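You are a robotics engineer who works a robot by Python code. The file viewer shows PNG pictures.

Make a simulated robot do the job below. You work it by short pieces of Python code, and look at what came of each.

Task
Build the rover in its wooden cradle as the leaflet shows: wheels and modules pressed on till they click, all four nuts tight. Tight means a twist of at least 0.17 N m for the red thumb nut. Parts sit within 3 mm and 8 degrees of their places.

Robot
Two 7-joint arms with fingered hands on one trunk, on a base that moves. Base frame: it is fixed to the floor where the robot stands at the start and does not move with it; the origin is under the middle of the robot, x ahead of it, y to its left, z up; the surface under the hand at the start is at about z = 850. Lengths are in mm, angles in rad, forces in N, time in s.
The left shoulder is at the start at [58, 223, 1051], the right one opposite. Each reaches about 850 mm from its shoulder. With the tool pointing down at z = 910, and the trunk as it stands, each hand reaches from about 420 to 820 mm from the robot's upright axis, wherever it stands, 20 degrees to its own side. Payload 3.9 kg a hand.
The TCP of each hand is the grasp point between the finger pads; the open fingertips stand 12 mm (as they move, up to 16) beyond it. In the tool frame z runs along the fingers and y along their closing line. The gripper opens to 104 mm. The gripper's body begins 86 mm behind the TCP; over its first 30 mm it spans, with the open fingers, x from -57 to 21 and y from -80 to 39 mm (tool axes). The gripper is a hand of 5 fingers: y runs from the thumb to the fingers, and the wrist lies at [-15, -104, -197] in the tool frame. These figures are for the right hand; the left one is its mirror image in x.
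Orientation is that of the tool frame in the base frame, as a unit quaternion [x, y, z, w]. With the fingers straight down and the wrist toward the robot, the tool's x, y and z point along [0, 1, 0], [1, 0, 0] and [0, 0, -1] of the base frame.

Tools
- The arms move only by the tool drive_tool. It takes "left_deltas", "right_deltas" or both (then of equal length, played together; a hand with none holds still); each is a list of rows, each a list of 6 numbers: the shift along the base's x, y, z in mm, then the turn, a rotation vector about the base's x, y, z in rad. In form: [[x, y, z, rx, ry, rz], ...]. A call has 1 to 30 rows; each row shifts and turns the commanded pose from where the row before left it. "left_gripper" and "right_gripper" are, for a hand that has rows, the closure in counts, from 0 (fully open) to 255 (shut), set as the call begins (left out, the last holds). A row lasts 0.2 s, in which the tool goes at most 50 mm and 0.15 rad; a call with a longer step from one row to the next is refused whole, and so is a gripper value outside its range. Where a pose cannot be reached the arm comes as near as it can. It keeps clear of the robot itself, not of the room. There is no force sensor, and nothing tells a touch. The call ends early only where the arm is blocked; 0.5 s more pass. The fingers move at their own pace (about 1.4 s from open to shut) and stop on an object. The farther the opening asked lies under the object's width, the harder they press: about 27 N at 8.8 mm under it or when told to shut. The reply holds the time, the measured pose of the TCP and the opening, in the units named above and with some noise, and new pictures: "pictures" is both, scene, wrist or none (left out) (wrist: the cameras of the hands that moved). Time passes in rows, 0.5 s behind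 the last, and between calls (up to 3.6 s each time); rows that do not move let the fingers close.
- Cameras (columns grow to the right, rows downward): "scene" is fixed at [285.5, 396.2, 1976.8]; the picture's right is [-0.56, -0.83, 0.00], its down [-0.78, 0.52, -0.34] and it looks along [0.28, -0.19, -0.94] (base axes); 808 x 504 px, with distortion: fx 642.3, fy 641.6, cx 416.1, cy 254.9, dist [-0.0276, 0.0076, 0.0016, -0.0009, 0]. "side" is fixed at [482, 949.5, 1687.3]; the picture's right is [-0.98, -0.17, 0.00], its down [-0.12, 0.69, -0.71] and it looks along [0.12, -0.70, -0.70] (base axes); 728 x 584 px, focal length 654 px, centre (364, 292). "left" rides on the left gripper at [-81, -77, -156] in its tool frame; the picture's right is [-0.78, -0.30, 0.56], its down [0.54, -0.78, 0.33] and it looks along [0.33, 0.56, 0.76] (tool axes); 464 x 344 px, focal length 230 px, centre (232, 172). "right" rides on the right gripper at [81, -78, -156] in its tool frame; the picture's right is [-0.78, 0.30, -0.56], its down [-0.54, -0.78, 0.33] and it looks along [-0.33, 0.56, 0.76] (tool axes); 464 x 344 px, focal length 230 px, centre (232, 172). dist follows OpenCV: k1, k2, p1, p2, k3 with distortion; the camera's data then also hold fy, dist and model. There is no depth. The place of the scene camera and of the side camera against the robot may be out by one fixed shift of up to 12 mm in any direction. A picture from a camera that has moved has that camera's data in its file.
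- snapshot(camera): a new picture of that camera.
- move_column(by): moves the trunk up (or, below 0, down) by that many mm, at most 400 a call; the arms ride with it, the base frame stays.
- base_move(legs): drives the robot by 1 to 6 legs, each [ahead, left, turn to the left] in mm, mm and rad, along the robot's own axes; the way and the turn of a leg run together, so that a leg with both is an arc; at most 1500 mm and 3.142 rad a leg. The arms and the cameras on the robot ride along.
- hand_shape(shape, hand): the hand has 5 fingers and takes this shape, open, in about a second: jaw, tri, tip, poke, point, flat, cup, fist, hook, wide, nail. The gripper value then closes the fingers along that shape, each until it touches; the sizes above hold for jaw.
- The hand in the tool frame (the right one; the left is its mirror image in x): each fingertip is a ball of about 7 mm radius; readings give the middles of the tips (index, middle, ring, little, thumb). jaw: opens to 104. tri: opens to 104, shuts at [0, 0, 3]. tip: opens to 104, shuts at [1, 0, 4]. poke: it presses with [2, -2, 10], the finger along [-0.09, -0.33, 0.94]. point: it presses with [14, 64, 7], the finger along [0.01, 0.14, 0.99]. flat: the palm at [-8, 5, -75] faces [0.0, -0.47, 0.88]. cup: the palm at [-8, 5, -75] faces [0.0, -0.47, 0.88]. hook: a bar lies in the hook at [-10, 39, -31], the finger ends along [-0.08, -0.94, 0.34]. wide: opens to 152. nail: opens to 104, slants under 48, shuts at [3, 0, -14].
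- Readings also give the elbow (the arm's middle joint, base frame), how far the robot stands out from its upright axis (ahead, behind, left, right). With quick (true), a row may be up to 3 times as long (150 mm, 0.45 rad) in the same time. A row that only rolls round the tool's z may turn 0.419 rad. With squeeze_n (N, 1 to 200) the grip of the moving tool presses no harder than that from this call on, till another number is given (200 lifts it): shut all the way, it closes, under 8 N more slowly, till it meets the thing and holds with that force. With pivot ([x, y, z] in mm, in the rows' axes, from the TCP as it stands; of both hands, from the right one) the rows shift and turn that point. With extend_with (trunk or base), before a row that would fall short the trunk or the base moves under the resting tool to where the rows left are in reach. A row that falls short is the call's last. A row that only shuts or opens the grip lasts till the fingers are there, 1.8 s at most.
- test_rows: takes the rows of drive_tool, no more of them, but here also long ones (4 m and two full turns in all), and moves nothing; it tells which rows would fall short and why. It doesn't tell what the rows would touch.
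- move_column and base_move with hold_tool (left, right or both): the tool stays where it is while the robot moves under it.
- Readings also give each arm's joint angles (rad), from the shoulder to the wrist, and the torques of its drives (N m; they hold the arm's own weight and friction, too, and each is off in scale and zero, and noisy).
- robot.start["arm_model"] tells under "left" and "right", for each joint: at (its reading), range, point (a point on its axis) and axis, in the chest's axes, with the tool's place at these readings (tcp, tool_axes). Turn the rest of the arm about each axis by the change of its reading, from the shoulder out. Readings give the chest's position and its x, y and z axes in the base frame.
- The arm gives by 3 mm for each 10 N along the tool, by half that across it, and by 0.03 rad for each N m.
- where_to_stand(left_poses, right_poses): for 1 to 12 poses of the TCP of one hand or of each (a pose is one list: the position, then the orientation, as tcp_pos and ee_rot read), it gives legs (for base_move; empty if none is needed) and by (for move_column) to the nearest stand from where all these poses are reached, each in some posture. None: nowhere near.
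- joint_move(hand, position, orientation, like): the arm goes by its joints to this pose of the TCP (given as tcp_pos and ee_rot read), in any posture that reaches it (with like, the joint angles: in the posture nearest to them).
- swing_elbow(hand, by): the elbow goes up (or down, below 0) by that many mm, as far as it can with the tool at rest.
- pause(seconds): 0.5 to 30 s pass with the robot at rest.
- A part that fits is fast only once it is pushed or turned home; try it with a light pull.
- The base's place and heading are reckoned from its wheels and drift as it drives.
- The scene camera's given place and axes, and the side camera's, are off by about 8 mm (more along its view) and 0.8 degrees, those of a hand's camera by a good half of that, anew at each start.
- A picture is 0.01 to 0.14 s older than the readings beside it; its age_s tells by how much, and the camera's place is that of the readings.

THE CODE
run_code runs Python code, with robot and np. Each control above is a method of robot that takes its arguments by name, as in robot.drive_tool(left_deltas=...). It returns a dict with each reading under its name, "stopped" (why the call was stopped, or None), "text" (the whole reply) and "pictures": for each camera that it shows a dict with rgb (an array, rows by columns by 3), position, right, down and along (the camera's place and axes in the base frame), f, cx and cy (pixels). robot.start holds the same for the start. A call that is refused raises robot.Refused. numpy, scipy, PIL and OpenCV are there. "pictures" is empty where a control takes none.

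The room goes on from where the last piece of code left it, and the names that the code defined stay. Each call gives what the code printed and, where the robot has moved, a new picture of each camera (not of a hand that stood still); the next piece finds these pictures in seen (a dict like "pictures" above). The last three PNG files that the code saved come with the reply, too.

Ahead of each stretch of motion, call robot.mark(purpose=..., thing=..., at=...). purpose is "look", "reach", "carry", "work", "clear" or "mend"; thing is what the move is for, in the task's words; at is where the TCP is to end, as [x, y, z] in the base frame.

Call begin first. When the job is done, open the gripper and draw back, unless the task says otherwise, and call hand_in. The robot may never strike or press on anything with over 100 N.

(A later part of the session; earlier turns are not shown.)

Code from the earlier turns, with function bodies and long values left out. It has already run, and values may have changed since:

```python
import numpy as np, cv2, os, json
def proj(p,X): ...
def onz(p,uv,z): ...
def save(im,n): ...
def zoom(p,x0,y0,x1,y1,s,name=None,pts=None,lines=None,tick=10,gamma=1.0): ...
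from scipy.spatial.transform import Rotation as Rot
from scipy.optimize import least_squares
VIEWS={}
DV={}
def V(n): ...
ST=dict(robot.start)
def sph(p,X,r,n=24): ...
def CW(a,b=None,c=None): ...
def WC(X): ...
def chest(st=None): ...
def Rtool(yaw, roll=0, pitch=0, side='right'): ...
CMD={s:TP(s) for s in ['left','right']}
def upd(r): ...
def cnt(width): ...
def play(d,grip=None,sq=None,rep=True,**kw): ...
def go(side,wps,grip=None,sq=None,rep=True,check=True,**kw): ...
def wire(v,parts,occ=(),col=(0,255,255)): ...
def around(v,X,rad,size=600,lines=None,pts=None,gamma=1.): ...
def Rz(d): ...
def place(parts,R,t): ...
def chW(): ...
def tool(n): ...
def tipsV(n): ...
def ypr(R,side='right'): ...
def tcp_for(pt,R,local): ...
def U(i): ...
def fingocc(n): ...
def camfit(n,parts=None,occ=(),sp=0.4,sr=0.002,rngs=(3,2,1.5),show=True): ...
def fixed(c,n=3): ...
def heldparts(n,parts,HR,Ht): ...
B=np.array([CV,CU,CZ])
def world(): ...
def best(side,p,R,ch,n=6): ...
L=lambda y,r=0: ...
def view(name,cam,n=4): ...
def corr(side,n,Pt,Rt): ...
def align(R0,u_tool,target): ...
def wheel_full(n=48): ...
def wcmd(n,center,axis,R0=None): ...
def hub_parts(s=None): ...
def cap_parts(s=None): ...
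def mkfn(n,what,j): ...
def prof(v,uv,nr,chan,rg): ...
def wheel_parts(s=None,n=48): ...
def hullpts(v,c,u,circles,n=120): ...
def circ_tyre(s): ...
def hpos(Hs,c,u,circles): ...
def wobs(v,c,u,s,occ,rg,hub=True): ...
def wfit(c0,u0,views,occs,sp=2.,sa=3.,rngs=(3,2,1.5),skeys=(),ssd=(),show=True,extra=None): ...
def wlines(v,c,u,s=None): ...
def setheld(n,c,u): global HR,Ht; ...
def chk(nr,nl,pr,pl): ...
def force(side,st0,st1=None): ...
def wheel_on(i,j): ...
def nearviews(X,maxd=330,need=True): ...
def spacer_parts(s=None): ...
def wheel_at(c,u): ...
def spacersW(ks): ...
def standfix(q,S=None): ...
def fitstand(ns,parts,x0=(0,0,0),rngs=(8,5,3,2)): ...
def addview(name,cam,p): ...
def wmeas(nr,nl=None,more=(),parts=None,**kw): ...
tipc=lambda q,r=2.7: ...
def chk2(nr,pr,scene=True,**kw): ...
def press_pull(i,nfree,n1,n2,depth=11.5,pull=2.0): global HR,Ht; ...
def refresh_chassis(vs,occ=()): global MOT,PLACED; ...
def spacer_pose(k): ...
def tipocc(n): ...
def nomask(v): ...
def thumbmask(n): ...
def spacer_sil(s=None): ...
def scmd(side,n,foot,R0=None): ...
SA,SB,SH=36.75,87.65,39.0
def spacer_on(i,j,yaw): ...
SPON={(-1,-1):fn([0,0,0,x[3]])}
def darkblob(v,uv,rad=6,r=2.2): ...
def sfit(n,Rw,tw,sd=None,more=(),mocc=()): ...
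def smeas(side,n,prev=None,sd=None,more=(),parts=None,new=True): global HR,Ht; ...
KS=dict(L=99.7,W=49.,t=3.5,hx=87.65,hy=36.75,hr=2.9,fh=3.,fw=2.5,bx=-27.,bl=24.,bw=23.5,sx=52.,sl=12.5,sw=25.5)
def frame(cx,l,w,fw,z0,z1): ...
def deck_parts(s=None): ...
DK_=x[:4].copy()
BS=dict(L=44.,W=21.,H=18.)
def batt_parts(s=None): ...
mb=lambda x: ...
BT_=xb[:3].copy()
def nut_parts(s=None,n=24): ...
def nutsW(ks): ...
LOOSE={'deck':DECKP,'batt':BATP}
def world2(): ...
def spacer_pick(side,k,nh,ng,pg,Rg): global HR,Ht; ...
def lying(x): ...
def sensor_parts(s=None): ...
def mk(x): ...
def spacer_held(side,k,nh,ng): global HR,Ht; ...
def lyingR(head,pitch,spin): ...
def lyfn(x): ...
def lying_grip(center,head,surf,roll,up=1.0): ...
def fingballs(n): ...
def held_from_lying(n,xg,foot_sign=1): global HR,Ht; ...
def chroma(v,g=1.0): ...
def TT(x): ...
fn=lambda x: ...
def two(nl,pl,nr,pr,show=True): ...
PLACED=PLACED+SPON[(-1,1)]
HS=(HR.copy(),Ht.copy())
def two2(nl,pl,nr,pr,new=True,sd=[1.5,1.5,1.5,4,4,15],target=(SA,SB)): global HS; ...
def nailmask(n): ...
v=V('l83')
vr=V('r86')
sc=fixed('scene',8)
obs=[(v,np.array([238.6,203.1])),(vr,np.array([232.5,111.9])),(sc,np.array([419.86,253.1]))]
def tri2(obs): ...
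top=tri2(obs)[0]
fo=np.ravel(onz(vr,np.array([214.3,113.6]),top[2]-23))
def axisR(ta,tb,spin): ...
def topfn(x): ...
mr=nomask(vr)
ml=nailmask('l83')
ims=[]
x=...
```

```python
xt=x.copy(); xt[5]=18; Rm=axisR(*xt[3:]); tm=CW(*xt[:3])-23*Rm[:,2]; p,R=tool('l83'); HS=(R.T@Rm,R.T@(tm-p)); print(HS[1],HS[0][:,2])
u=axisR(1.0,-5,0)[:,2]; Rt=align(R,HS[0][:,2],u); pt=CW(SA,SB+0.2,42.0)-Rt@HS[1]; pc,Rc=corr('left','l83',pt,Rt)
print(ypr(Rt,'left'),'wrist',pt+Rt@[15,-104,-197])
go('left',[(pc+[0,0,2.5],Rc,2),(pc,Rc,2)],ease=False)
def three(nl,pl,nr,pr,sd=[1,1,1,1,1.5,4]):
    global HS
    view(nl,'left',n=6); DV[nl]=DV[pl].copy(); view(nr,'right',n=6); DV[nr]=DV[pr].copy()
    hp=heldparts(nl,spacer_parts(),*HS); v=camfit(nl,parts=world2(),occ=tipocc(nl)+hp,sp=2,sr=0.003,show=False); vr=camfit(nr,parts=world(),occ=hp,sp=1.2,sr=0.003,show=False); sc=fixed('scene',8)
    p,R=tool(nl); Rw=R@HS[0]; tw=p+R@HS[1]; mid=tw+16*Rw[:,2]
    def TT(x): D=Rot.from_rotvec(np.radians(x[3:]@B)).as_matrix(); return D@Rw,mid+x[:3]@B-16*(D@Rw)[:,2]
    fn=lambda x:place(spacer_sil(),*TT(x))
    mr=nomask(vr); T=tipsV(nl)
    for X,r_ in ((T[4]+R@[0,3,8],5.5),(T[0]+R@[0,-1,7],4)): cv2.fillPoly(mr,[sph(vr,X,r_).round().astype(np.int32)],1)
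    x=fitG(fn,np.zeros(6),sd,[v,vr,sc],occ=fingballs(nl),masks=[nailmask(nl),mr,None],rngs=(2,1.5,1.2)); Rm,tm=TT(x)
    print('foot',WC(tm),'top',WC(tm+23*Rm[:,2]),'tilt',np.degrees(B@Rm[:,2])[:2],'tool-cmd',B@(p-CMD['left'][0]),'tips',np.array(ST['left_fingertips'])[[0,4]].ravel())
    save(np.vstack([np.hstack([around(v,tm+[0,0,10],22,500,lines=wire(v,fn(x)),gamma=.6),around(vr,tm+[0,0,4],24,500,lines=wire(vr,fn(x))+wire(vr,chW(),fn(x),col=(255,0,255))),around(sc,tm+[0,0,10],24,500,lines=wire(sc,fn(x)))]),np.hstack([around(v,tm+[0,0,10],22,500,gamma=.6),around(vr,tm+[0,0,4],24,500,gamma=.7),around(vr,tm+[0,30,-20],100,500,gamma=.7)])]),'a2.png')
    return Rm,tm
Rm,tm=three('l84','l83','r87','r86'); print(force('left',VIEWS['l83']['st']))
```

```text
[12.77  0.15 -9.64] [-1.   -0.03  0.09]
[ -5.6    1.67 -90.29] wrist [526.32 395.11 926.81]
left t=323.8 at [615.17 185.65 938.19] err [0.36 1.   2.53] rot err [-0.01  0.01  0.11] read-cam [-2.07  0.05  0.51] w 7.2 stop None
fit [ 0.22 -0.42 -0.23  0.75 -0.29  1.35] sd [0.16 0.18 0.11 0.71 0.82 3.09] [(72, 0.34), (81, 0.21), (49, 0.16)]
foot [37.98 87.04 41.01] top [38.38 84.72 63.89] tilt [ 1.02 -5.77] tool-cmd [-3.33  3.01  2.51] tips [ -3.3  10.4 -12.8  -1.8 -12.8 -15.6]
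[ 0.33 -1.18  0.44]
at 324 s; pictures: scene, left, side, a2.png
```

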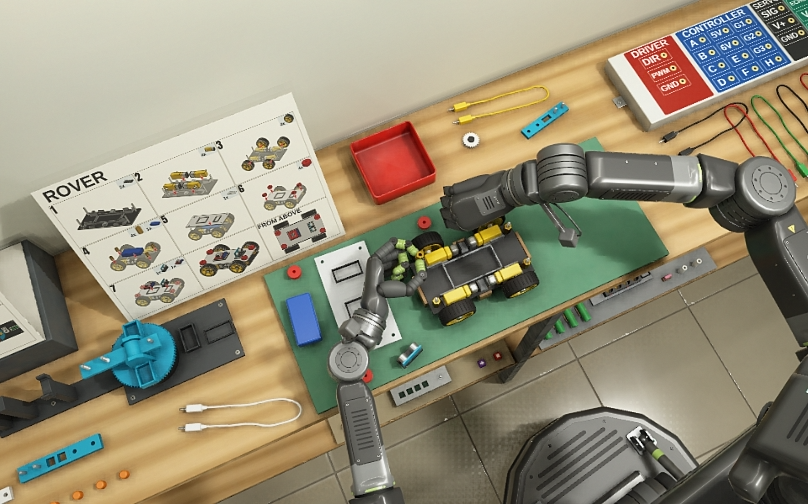

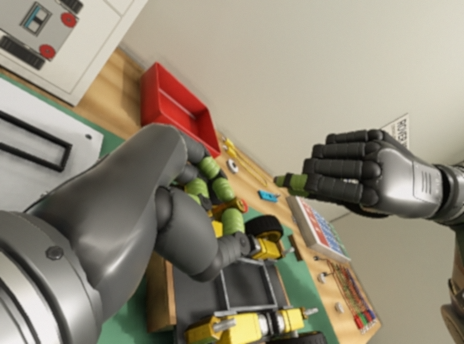

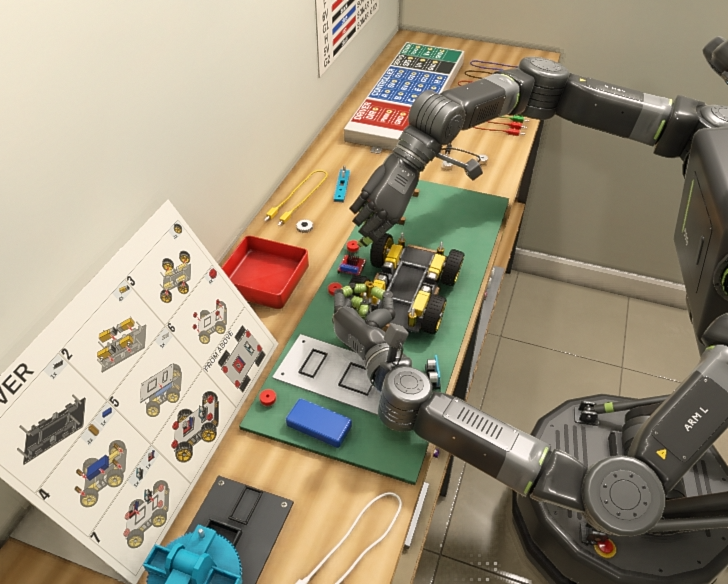

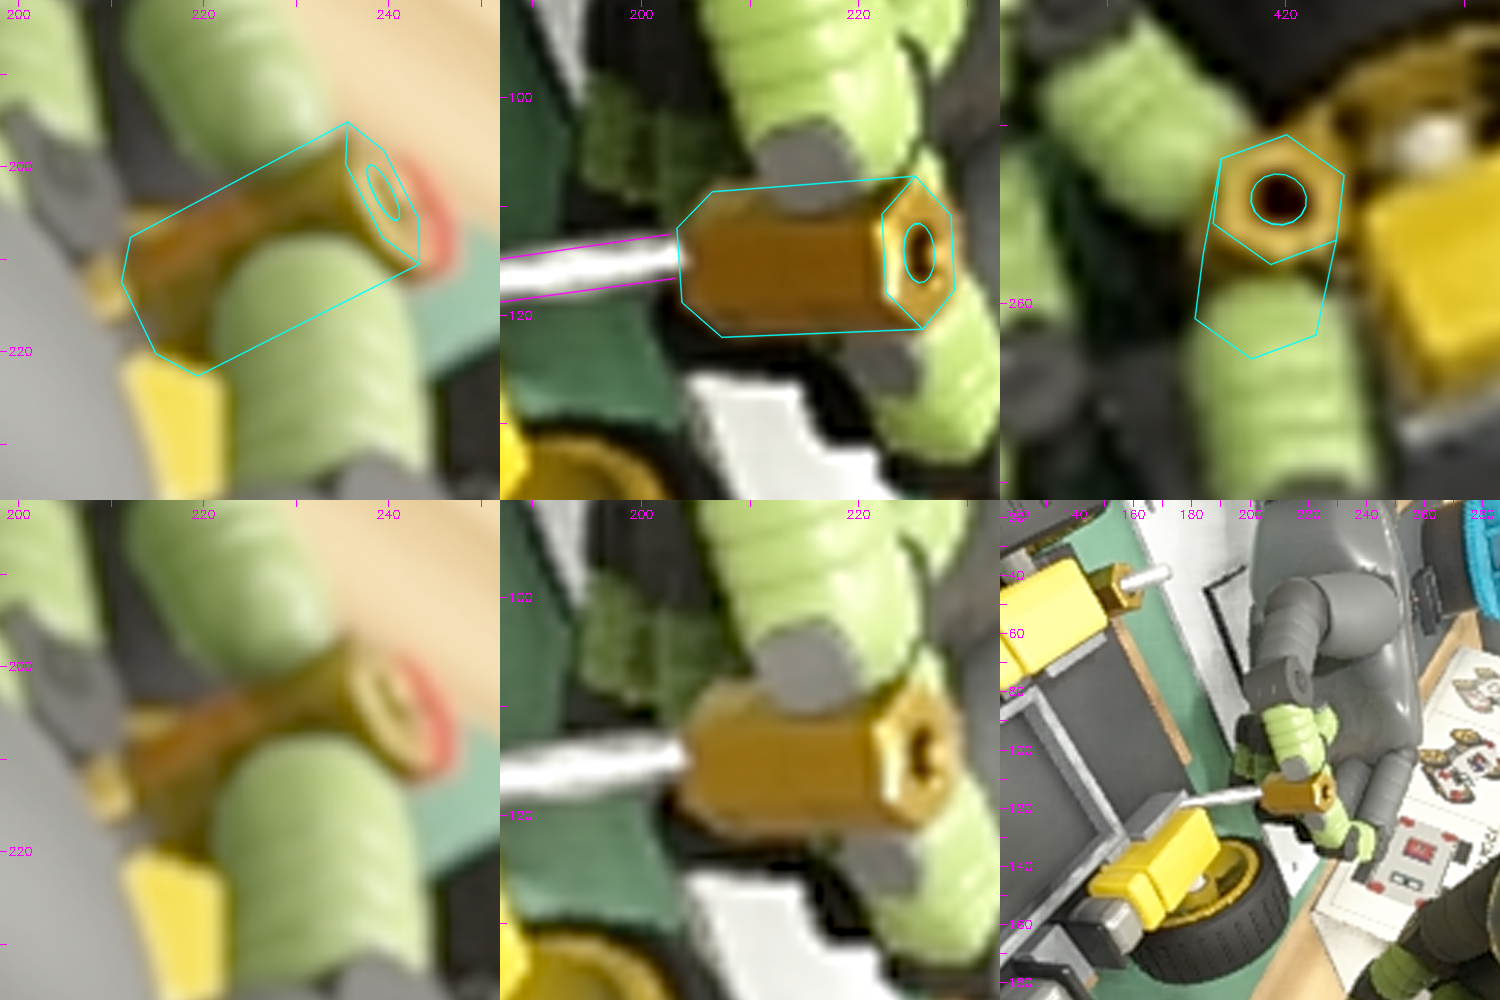

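```python
p,R=tool('l84'); HS=(R.T@Rm,R.T@(tm-p))
p,R=CMD['left']
go('left',[(p+np.array([-1.2,0.8,-1.0])@B,R,2)],ease=False)
Rm,tm=three('l85','l84','r88','r87'); print(force('left',VIEWS['l83']['st']))
```

```text
left t=324.4 at [612.59 186.37 938.26] err [-1.18  0.73  3.59] rot err [ 0.02 -0.04 -0.02] read-cam [ 0.11 -0.77  0.04] w 7.2 stop None
fit [-0.09 -0.23  0.28 -0.24 -1.02  0.7 ] sd [0.15 0.17 0.11 0.7  0.81 3.12] [(80, 0.49), (83, 0.25), (49, 0.13)]
foot [36.65 87.3  40.66] top [36.68 85.04 63.55] tilt [ 0.05 -5.61] tool-cmd [-3.63  2.74  2.88] tips [ -3.3  10.4 -12.8  -1.8 -12.8 -15.6]
[-1.09 -0.22  0.3 ]
at 324 s; pictures: scene, side, a2.png
```

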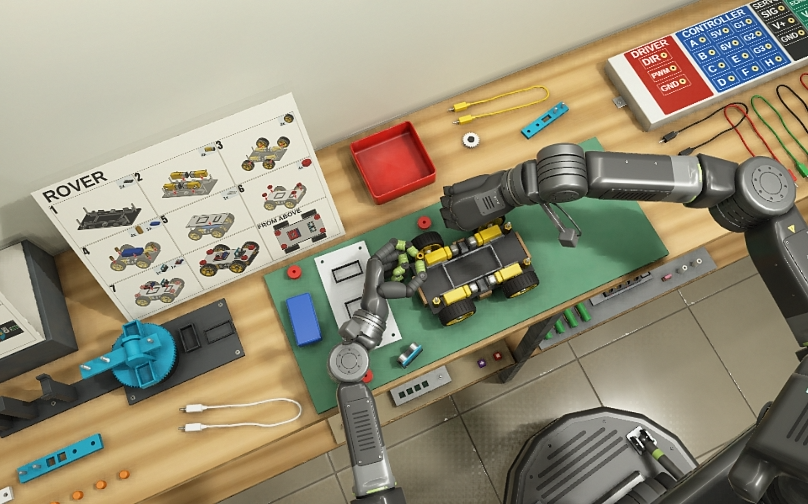

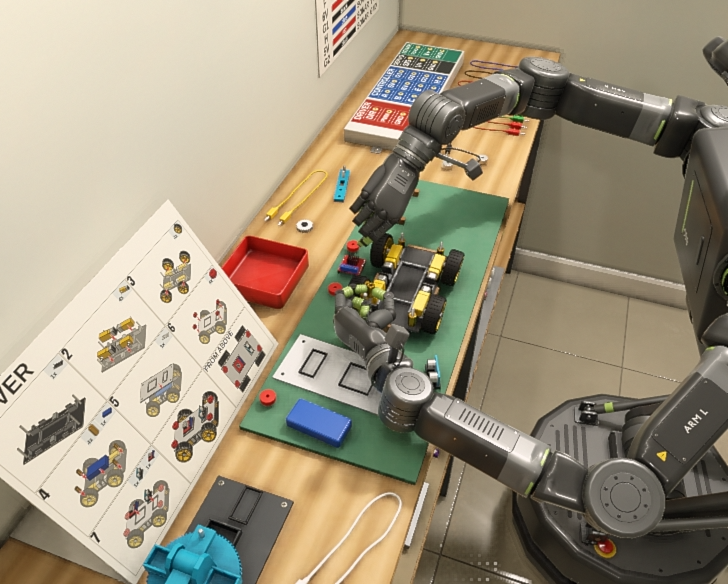

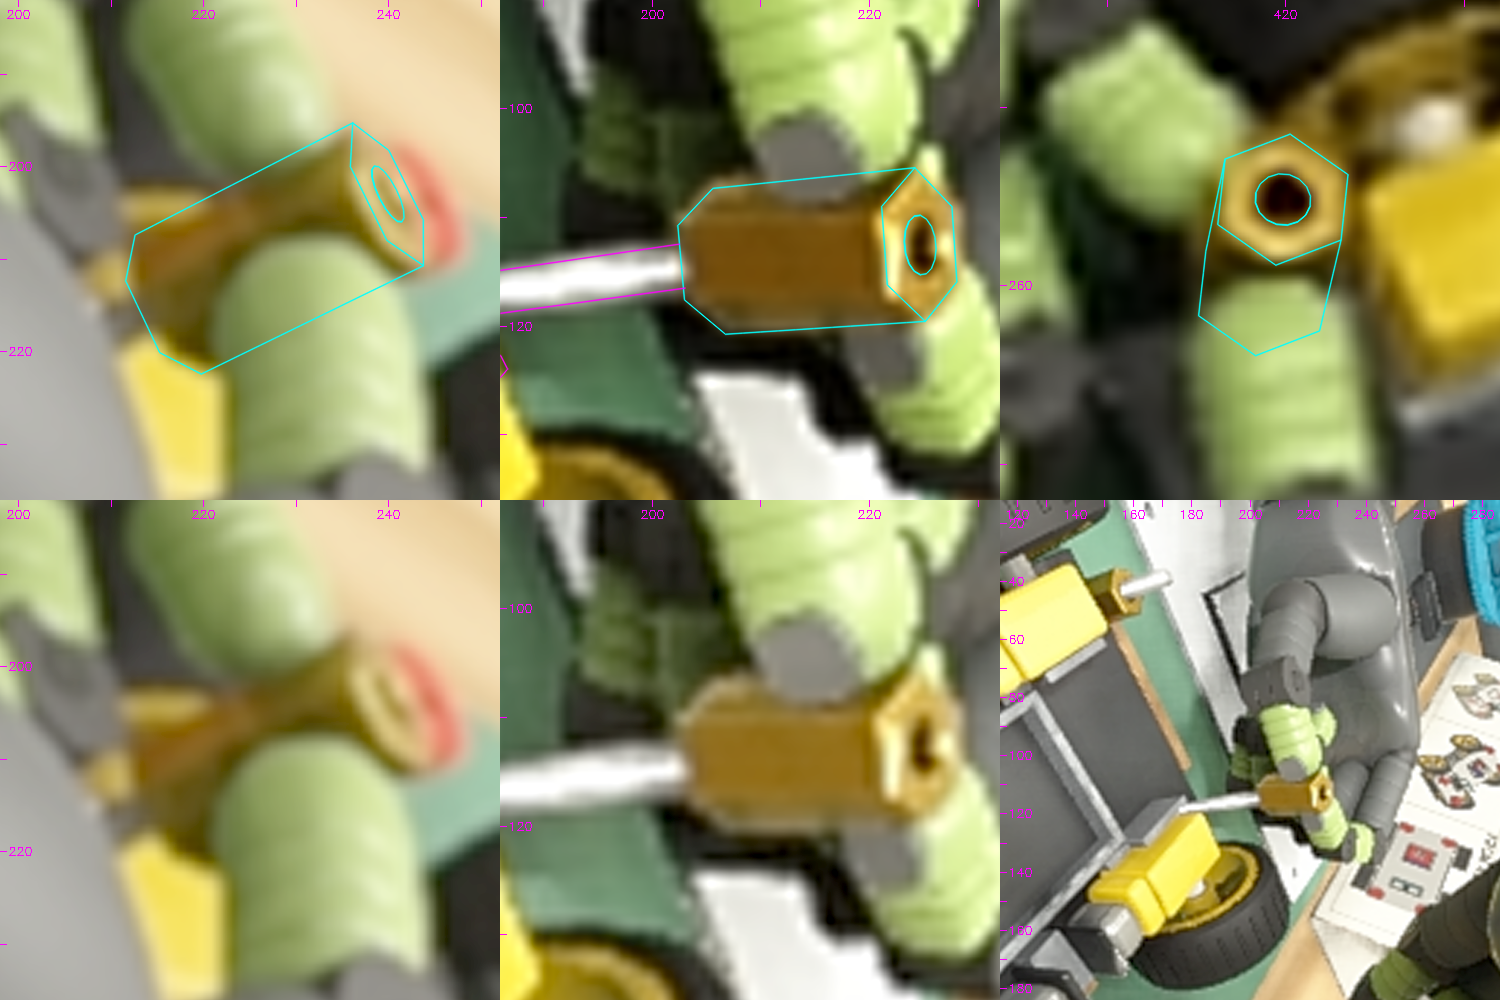

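```python
p,R=CMD['left']
go('left',[(p+np.array([0.1,0.6,-4.0])@B,R,3)],ease=False)
Rm,tm=three('l86','l85','r89','r88'); print(force('left',VIEWS['l83']['st']))
```

```text
left t=325.1 at [614.41 186.45 933.25] err [0.44 0.24 2.58] rot err [-0.05 -0.02  0.17] read-cam [-2.81  0.05  1.05] w 7.2 stop None
fit [-0.25 -0.19  0.34 -0.74 -0.79  1.05] sd [0.15 0.17 0.11 0.71 0.81 3.11] [(78, 0.35), (83, 0.3), (48, 0.09)]
foot [36.48 88.19 38.03] top [36.59 86.17 60.95] tilt [ 0.27 -5.03] tool-cmd [-3.69  3.16  4.22] tips [ -3.3  10.4 -12.8  -1.8 -12.8 -15.6]
[-0.51 -0.43 -0.94]
at 325 s; pictures: scene, side, a2.png
```

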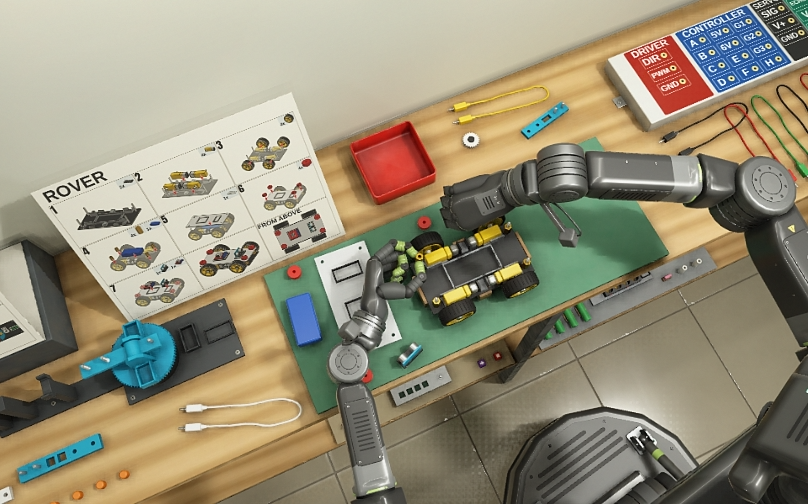

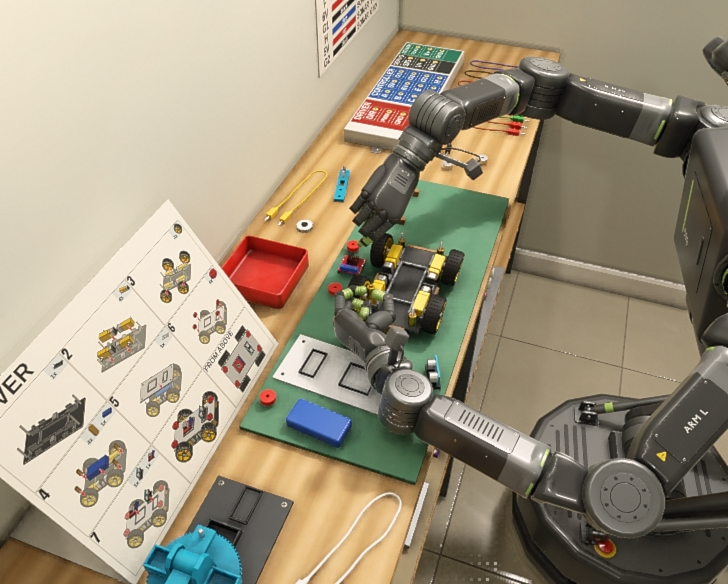

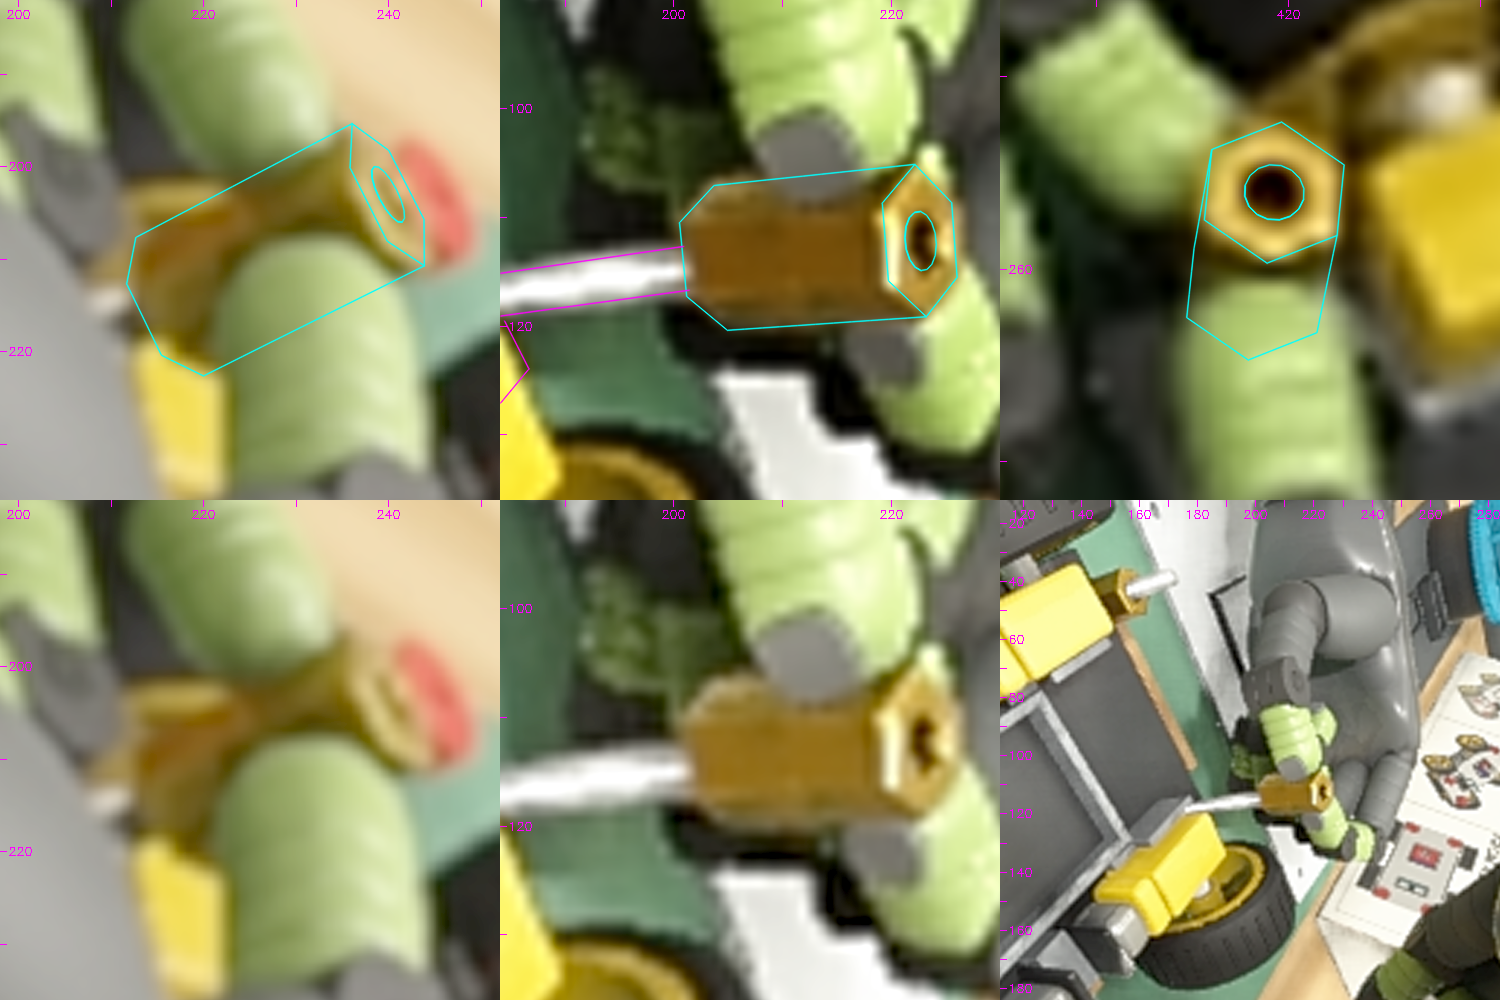

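```python
p,R=CMD['left']
go('left',[(p+np.array([0.6,-0.4,-0.3])@B,R,1),(p+np.array([0.6,-0.3,-2.4])@B,R,2)],ease=False)
Rm,tm=three('l87','l86','r90','r89'); print(force('left',VIEWS['l83']['st']))
```

```text
left t=326.2 at [613.49 187.25 932.33] err [-1.01  1.44  4.06] rot err [-0.02 -0.07  0.04] read-cam [-1.09 -0.05 -1.43] w 7.2 stop None
fit [-0.19 -0.04  0.18 -0.69 -0.95 -1.01] sd [0.16 0.18 0.11 0.73 0.82 3.13] [(77, 0.41), (81, 0.29), (49, 0.07)]
foot [36.66 88.27 34.63] top [36.63 86.21 57.54] tilt [-0.06 -5.14] tool-cmd [-4.26  3.36  3.36] tips [ -3.3  10.4 -12.8  -1.8 -12.8 -15.6]
[ 0.49 -2.86  0.58]
at 326 s; pictures: scene, left, side, a2.png
```

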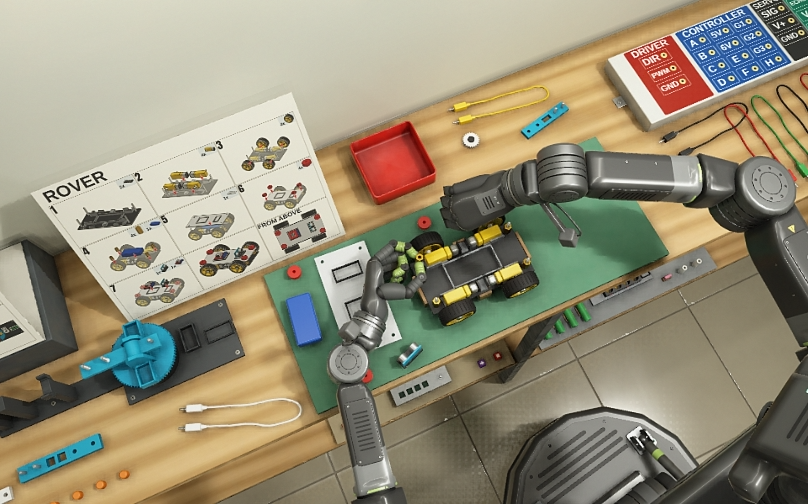

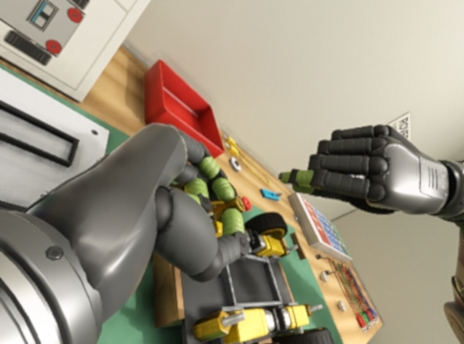

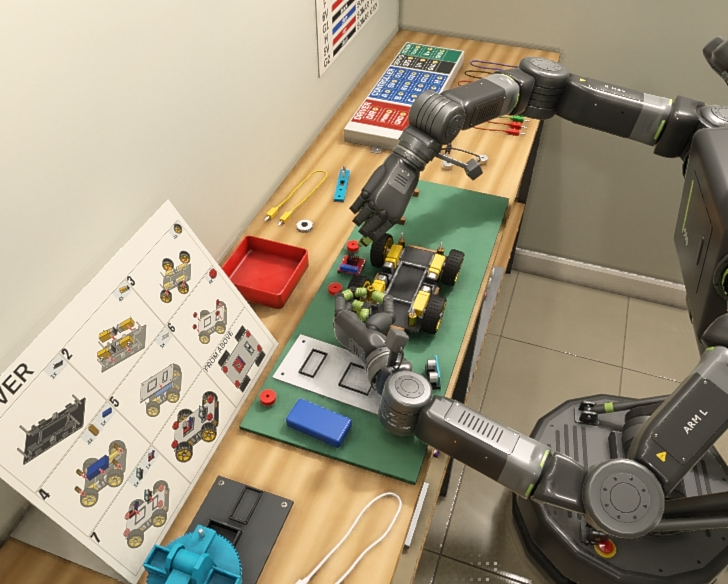

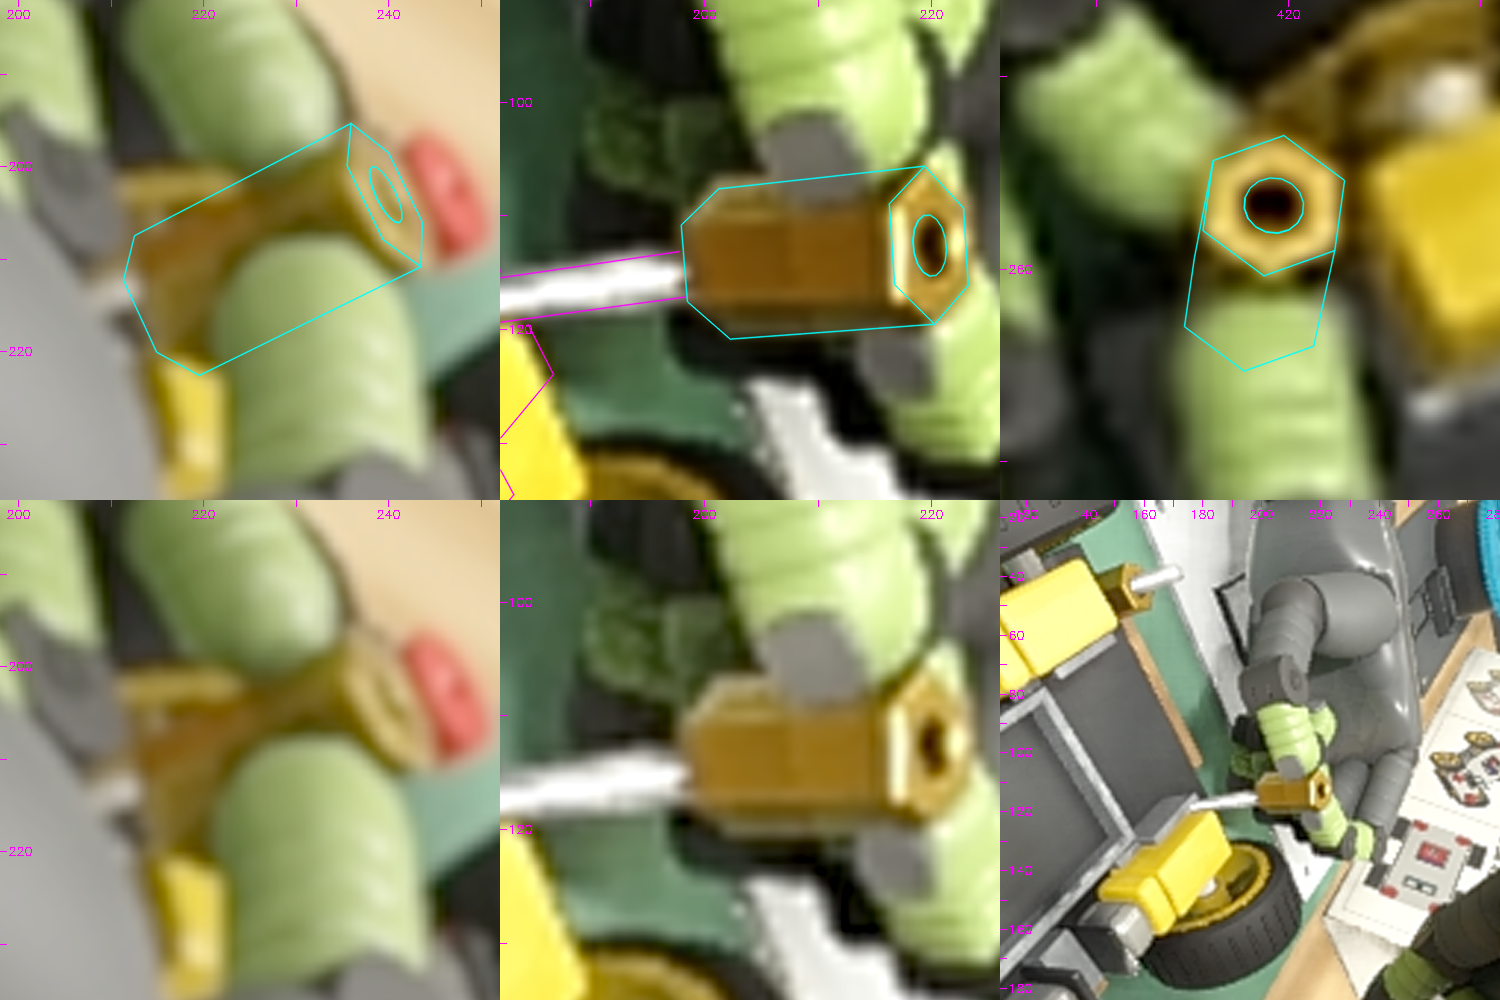

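```python
p,R=CMD['left']
go('left',[(p+np.array([0.1,0.4,-4.0])@B,R,2)],ease=False)
Rm,tm=three('l88','l87','r91','r90'); print(force('left',VIEWS['l83']['st']),tool('l88')[0])
```

```text
left t=327.0 at [614.17 187.47 925.35] err [-0.5   1.27  1.09] rot err [-0.08 -0.13  0.03] read-cam [-1.17 -0.87  1.45] w 7.2 stop None
fit [ 0.    0.07  0.43 -0.3  -0.3   0.08] sd [0.18 0.19 0.12 0.75 0.87 3.17] [(76, 0.38), (78, 0.22), (47, 0.17)]
foot [37.11 88.75 29.6 ] top [37.37 86.55 52.49] tilt [ 0.64 -5.48] tool-cmd [-3.9   3.23  2.08] tips [ -3.3  10.4 -12.8  -3.3 -12.6 -15. ]
[-1.02 -0.63  0.92] [611.36 190.03 926.34]
at 327 s; pictures: scene, left, side, a2.png
```

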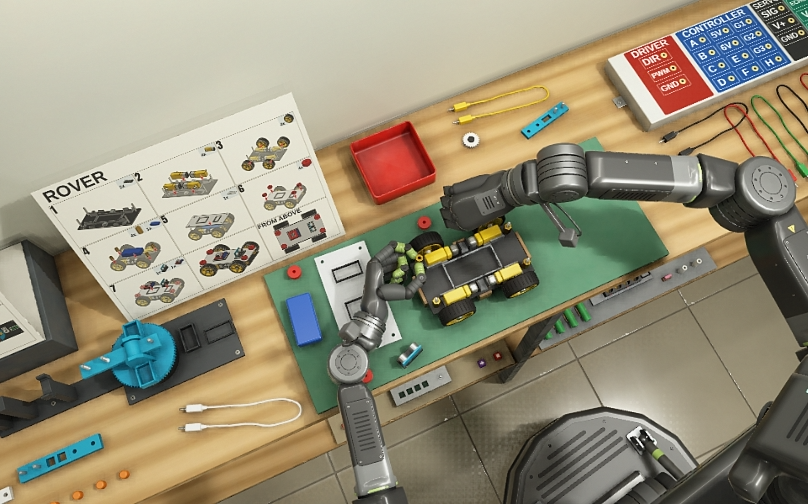

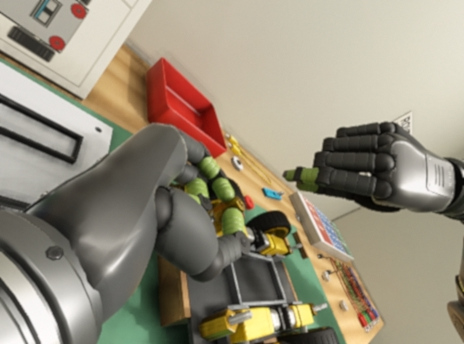

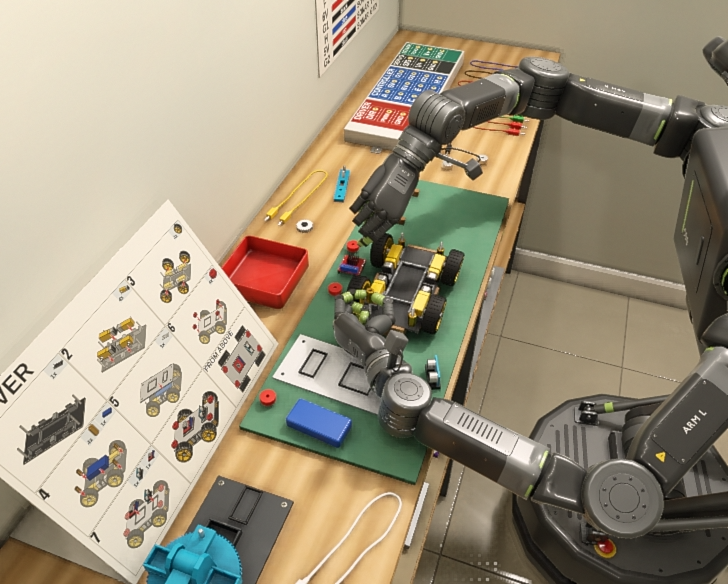

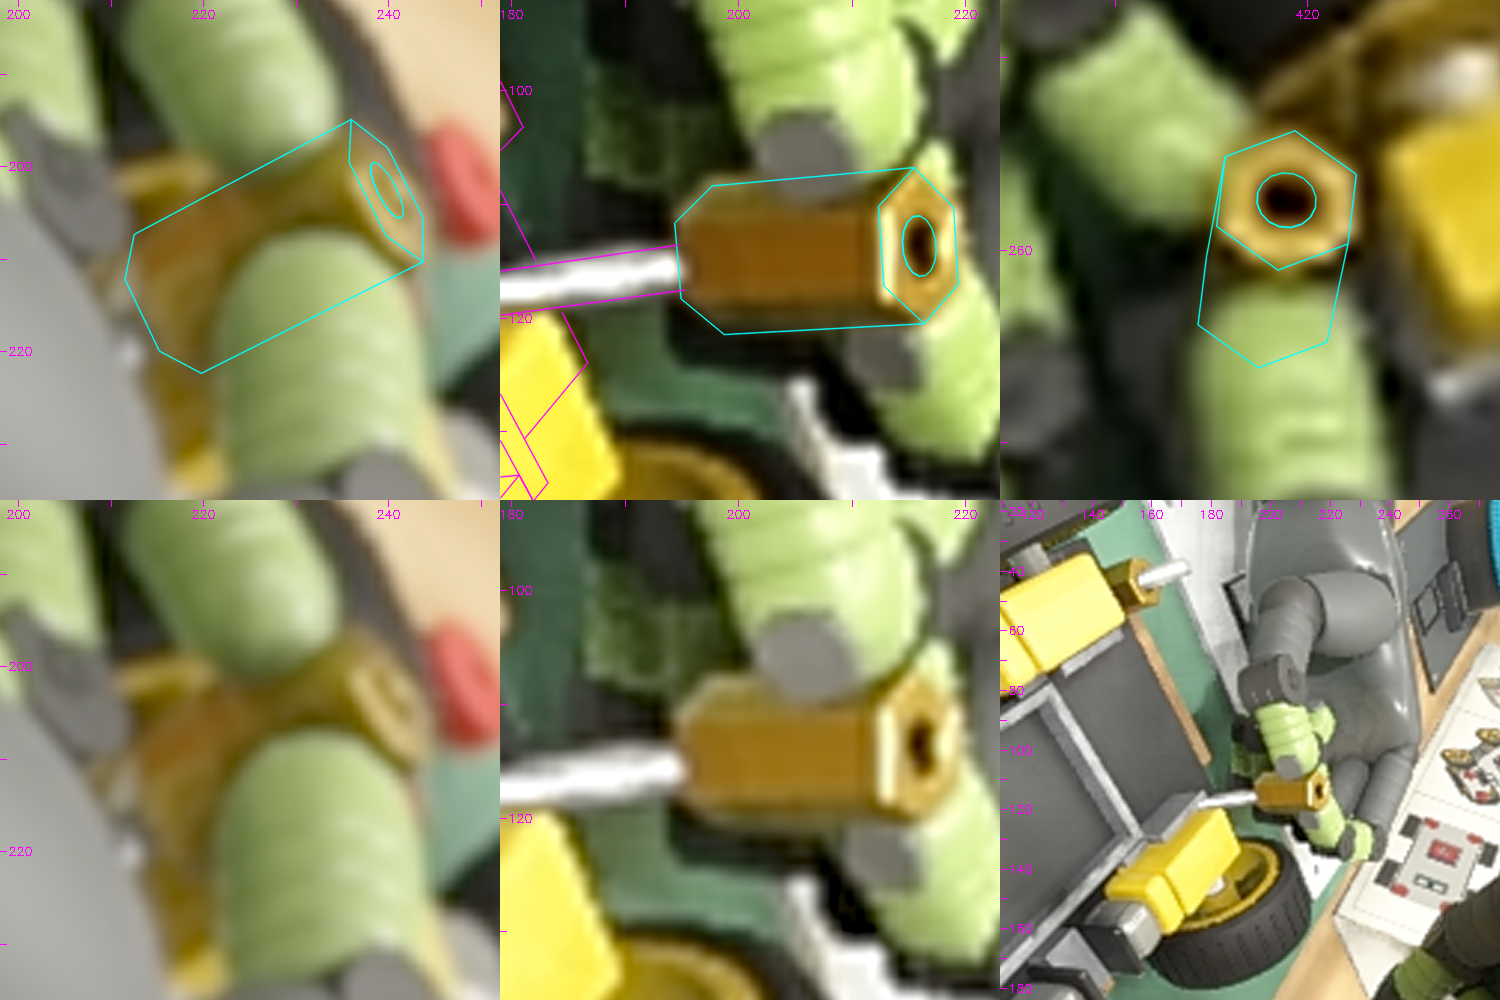

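```python
yaw_s1=np.degrees(np.arctan2(Rm[1,0],Rm[0,0]))
robot.mark(purpose='clear',thing='brass spacer on far-left stud',at=(CMD['left'][0]+[0,25,40]).tolist())
play({'left':np.zeros((2,6))},{'left':cnt(26)})
SPON[(1,1)]=spacer_on(1,1,yaw_s1); PLACED=PLACED+SPON[(1,1)]
view('r92','right',n=4); DV['r92']=DV['r91'].copy(); vr=V('r92')
save(np.hstack([around(vr,CW(SA,SB,20),40,600,lines=wire(vr,SPON[(1,1)],PLACED[:24])),around(vr,CW(SA,SB,20),40,600)]),'a.png')
print(BT_,BS,DK_,KS)
ch=chest()
for nm,p_,R_ in [('batt',[649,419,874],L(-15.5)),('bay',CW(0,0,16),L(-99.55)),('bay2',CW(0,0,16),L(80.45)),('deckL',[634,317,870],L(77.4)),('deckL2',[634,317,870],L(-102.6)),('onL',CW(0,0,33),L(-9.55))]:
    print(nm,best('left',np.array(p_,float),R_,ch))
for nm,p_,R_ in [('deckR',[634,317,870],Rtool(77.4)),('onR',CW(0,0,33),Rtool(-9.55))]:
    print(nm,best('right',np.array(p_,float),R_,ch))
```

```text
left t=328.5 at [614.05 187.69 925.5 ] err [-0.62  1.49  1.24] rot err [-0.07 -0.11  0.04] read-cam [-1.15 -0.79  1.4 ] w 26.3 stop None
[649.27 419.01 -15.5 ] {'L': np.float64(43.94819702046754), 'W': np.float64(21.130669340667016), 'H': np.float64(17.728894721217483)} [633.7  317.48 864.05 -12.56] {'L': np.float64(99.75130522900056), 'W': np.float64(49.02850755907445), 't': np.float64(4.886828597653543), 'hx': np.float64(87.57118818947303), 'hy': np.float64(36.956038894307426), 'hr': np.float64(2.8154178672453636), 'fh': np.float64(4.230662983670866), 'fw': np.float64(2.466959889929615), 'bx': np.float64(-27.998167982346857), 'bl': np.float64(25.083017444512866), 'bw': np.float64(24.06340945520772), 'sx': np.float64(51.63284405077229), 'sl': np.float64(13.12940272602395), 'sw': np.float64(26.10557450786283)}
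batt m0.98 [ 1.7  0.9 -1.4  1.2  1.5 -1.  -0.1] el z 1041
bay m0.60 [ 1.7  0.5 -1.4  1.2  2.1 -1.4 -1.1] el z 1051
bay2 m0.27 [ 2.3 -0.  -2.3  1.2  1.9 -1.6  2.4] el z 1200
deckL m0.27 [ 1.9  0.5 -1.8  1.2  1.2 -1.7  2. ] el z 1094
deckL2 NO
onL m0.74 [ 2.   0.6 -1.8  1.8  1.2 -1.2  1.1] el z 1130
deckR NO
onR m0.38 [ 2.1 -0.  -1.8  1.3  1.3 -1.4  1.6] el z 1150
at 329 s; pictures: scene, left, side, a.png
```

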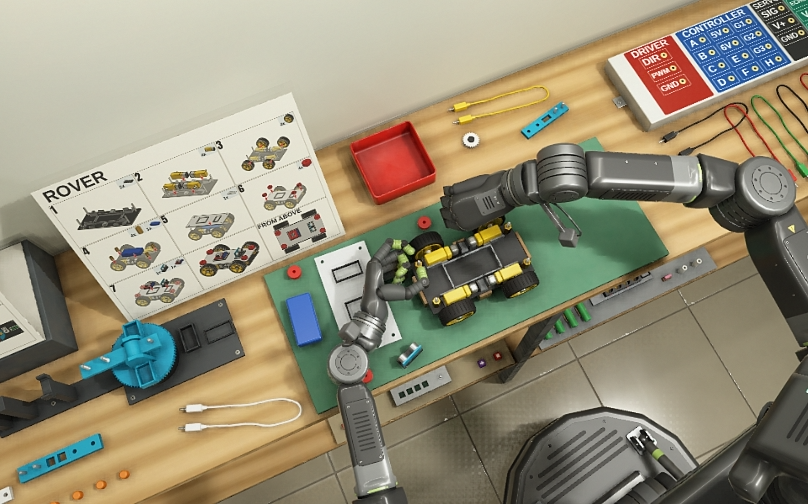

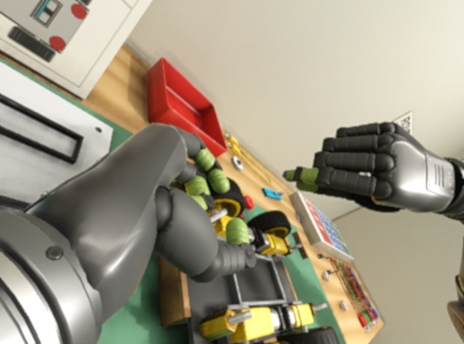

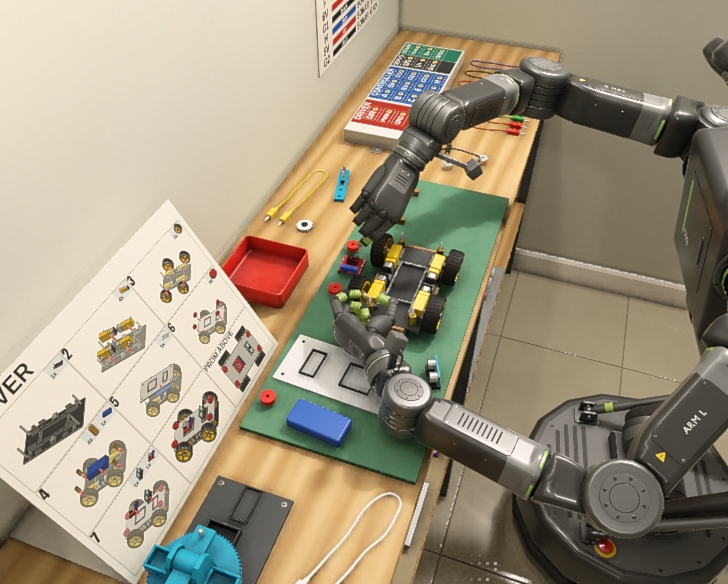

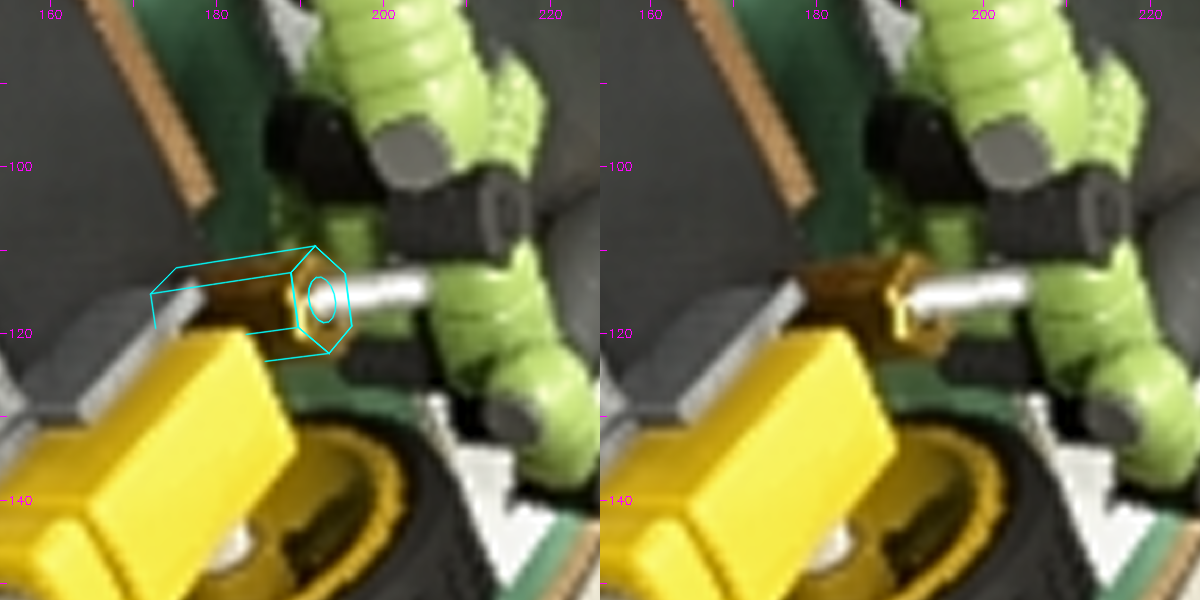

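```python
p,R=CMD['left']
Rb=L(-15.5); pb=tcp_for([649.3,419.0,870.4],Rb,[1.2,0,4]); off=np.array([-3,2.3,3.5])
wps=[(p+[0,6,26],R,2),(p+[5,60,50],L(-8,-62)),(pb-off+[0,-25,58],L(-14,-8)),(pb-off+[0,0,42],Rb,2)]
robot.mark(purpose='reach',thing='blue battery',at=pb.tolist())
go('left',wps)
upd(robot.hand_shape(shape='tri',hand='left')); print(ST['left_width'],np.array(ST['left_fingertips']))
view('l89','left',n=6); DV['l89']=DV['l82'].copy()
v=camfit('l89',parts=world2(),occ=fingocc('l89'),sp=2,sr=0.004); sd_=fixed('side',8); T=tipsV('l89')
print(tool('l89')[0]-CMD['left'][0])
save(np.hstack([zoom(v,0,0,464,344,2.3,lines=wire(v,world2(),fingocc('l89')))[:790],around(sd_,pb+[0,0,20],90,790,lines=wire(sd_,LOOSE['batt'])+[sph(sd_,T[0],6.5),sph(sd_,T[1],6.5),sph(sd_,T[4],8.3)])]),'a2.png')
```

```text
left t=332.4 at [651.39 416.52 914.46] err [-0.59  0.98  1.56] rot err [-0.27  0.1  -0.13] read-cam [-1.79 -0.62  0.24] w 26.3 stop None
95.6 [[ -7.7  52.    4.8]
 [  9.6  52.2   4. ]
 [ 25.3  -7.1 -55.6]
 [ 37.1  -7.1 -61.9]
 [ -0.6 -57.8   2.1]]
camfit l89 1239 med 0.12 tool shift [-2.15 -1.82  1.37]
[-3.5   1.99  3.16]
at 343 s; pictures: scene, left, side, a2.png
```

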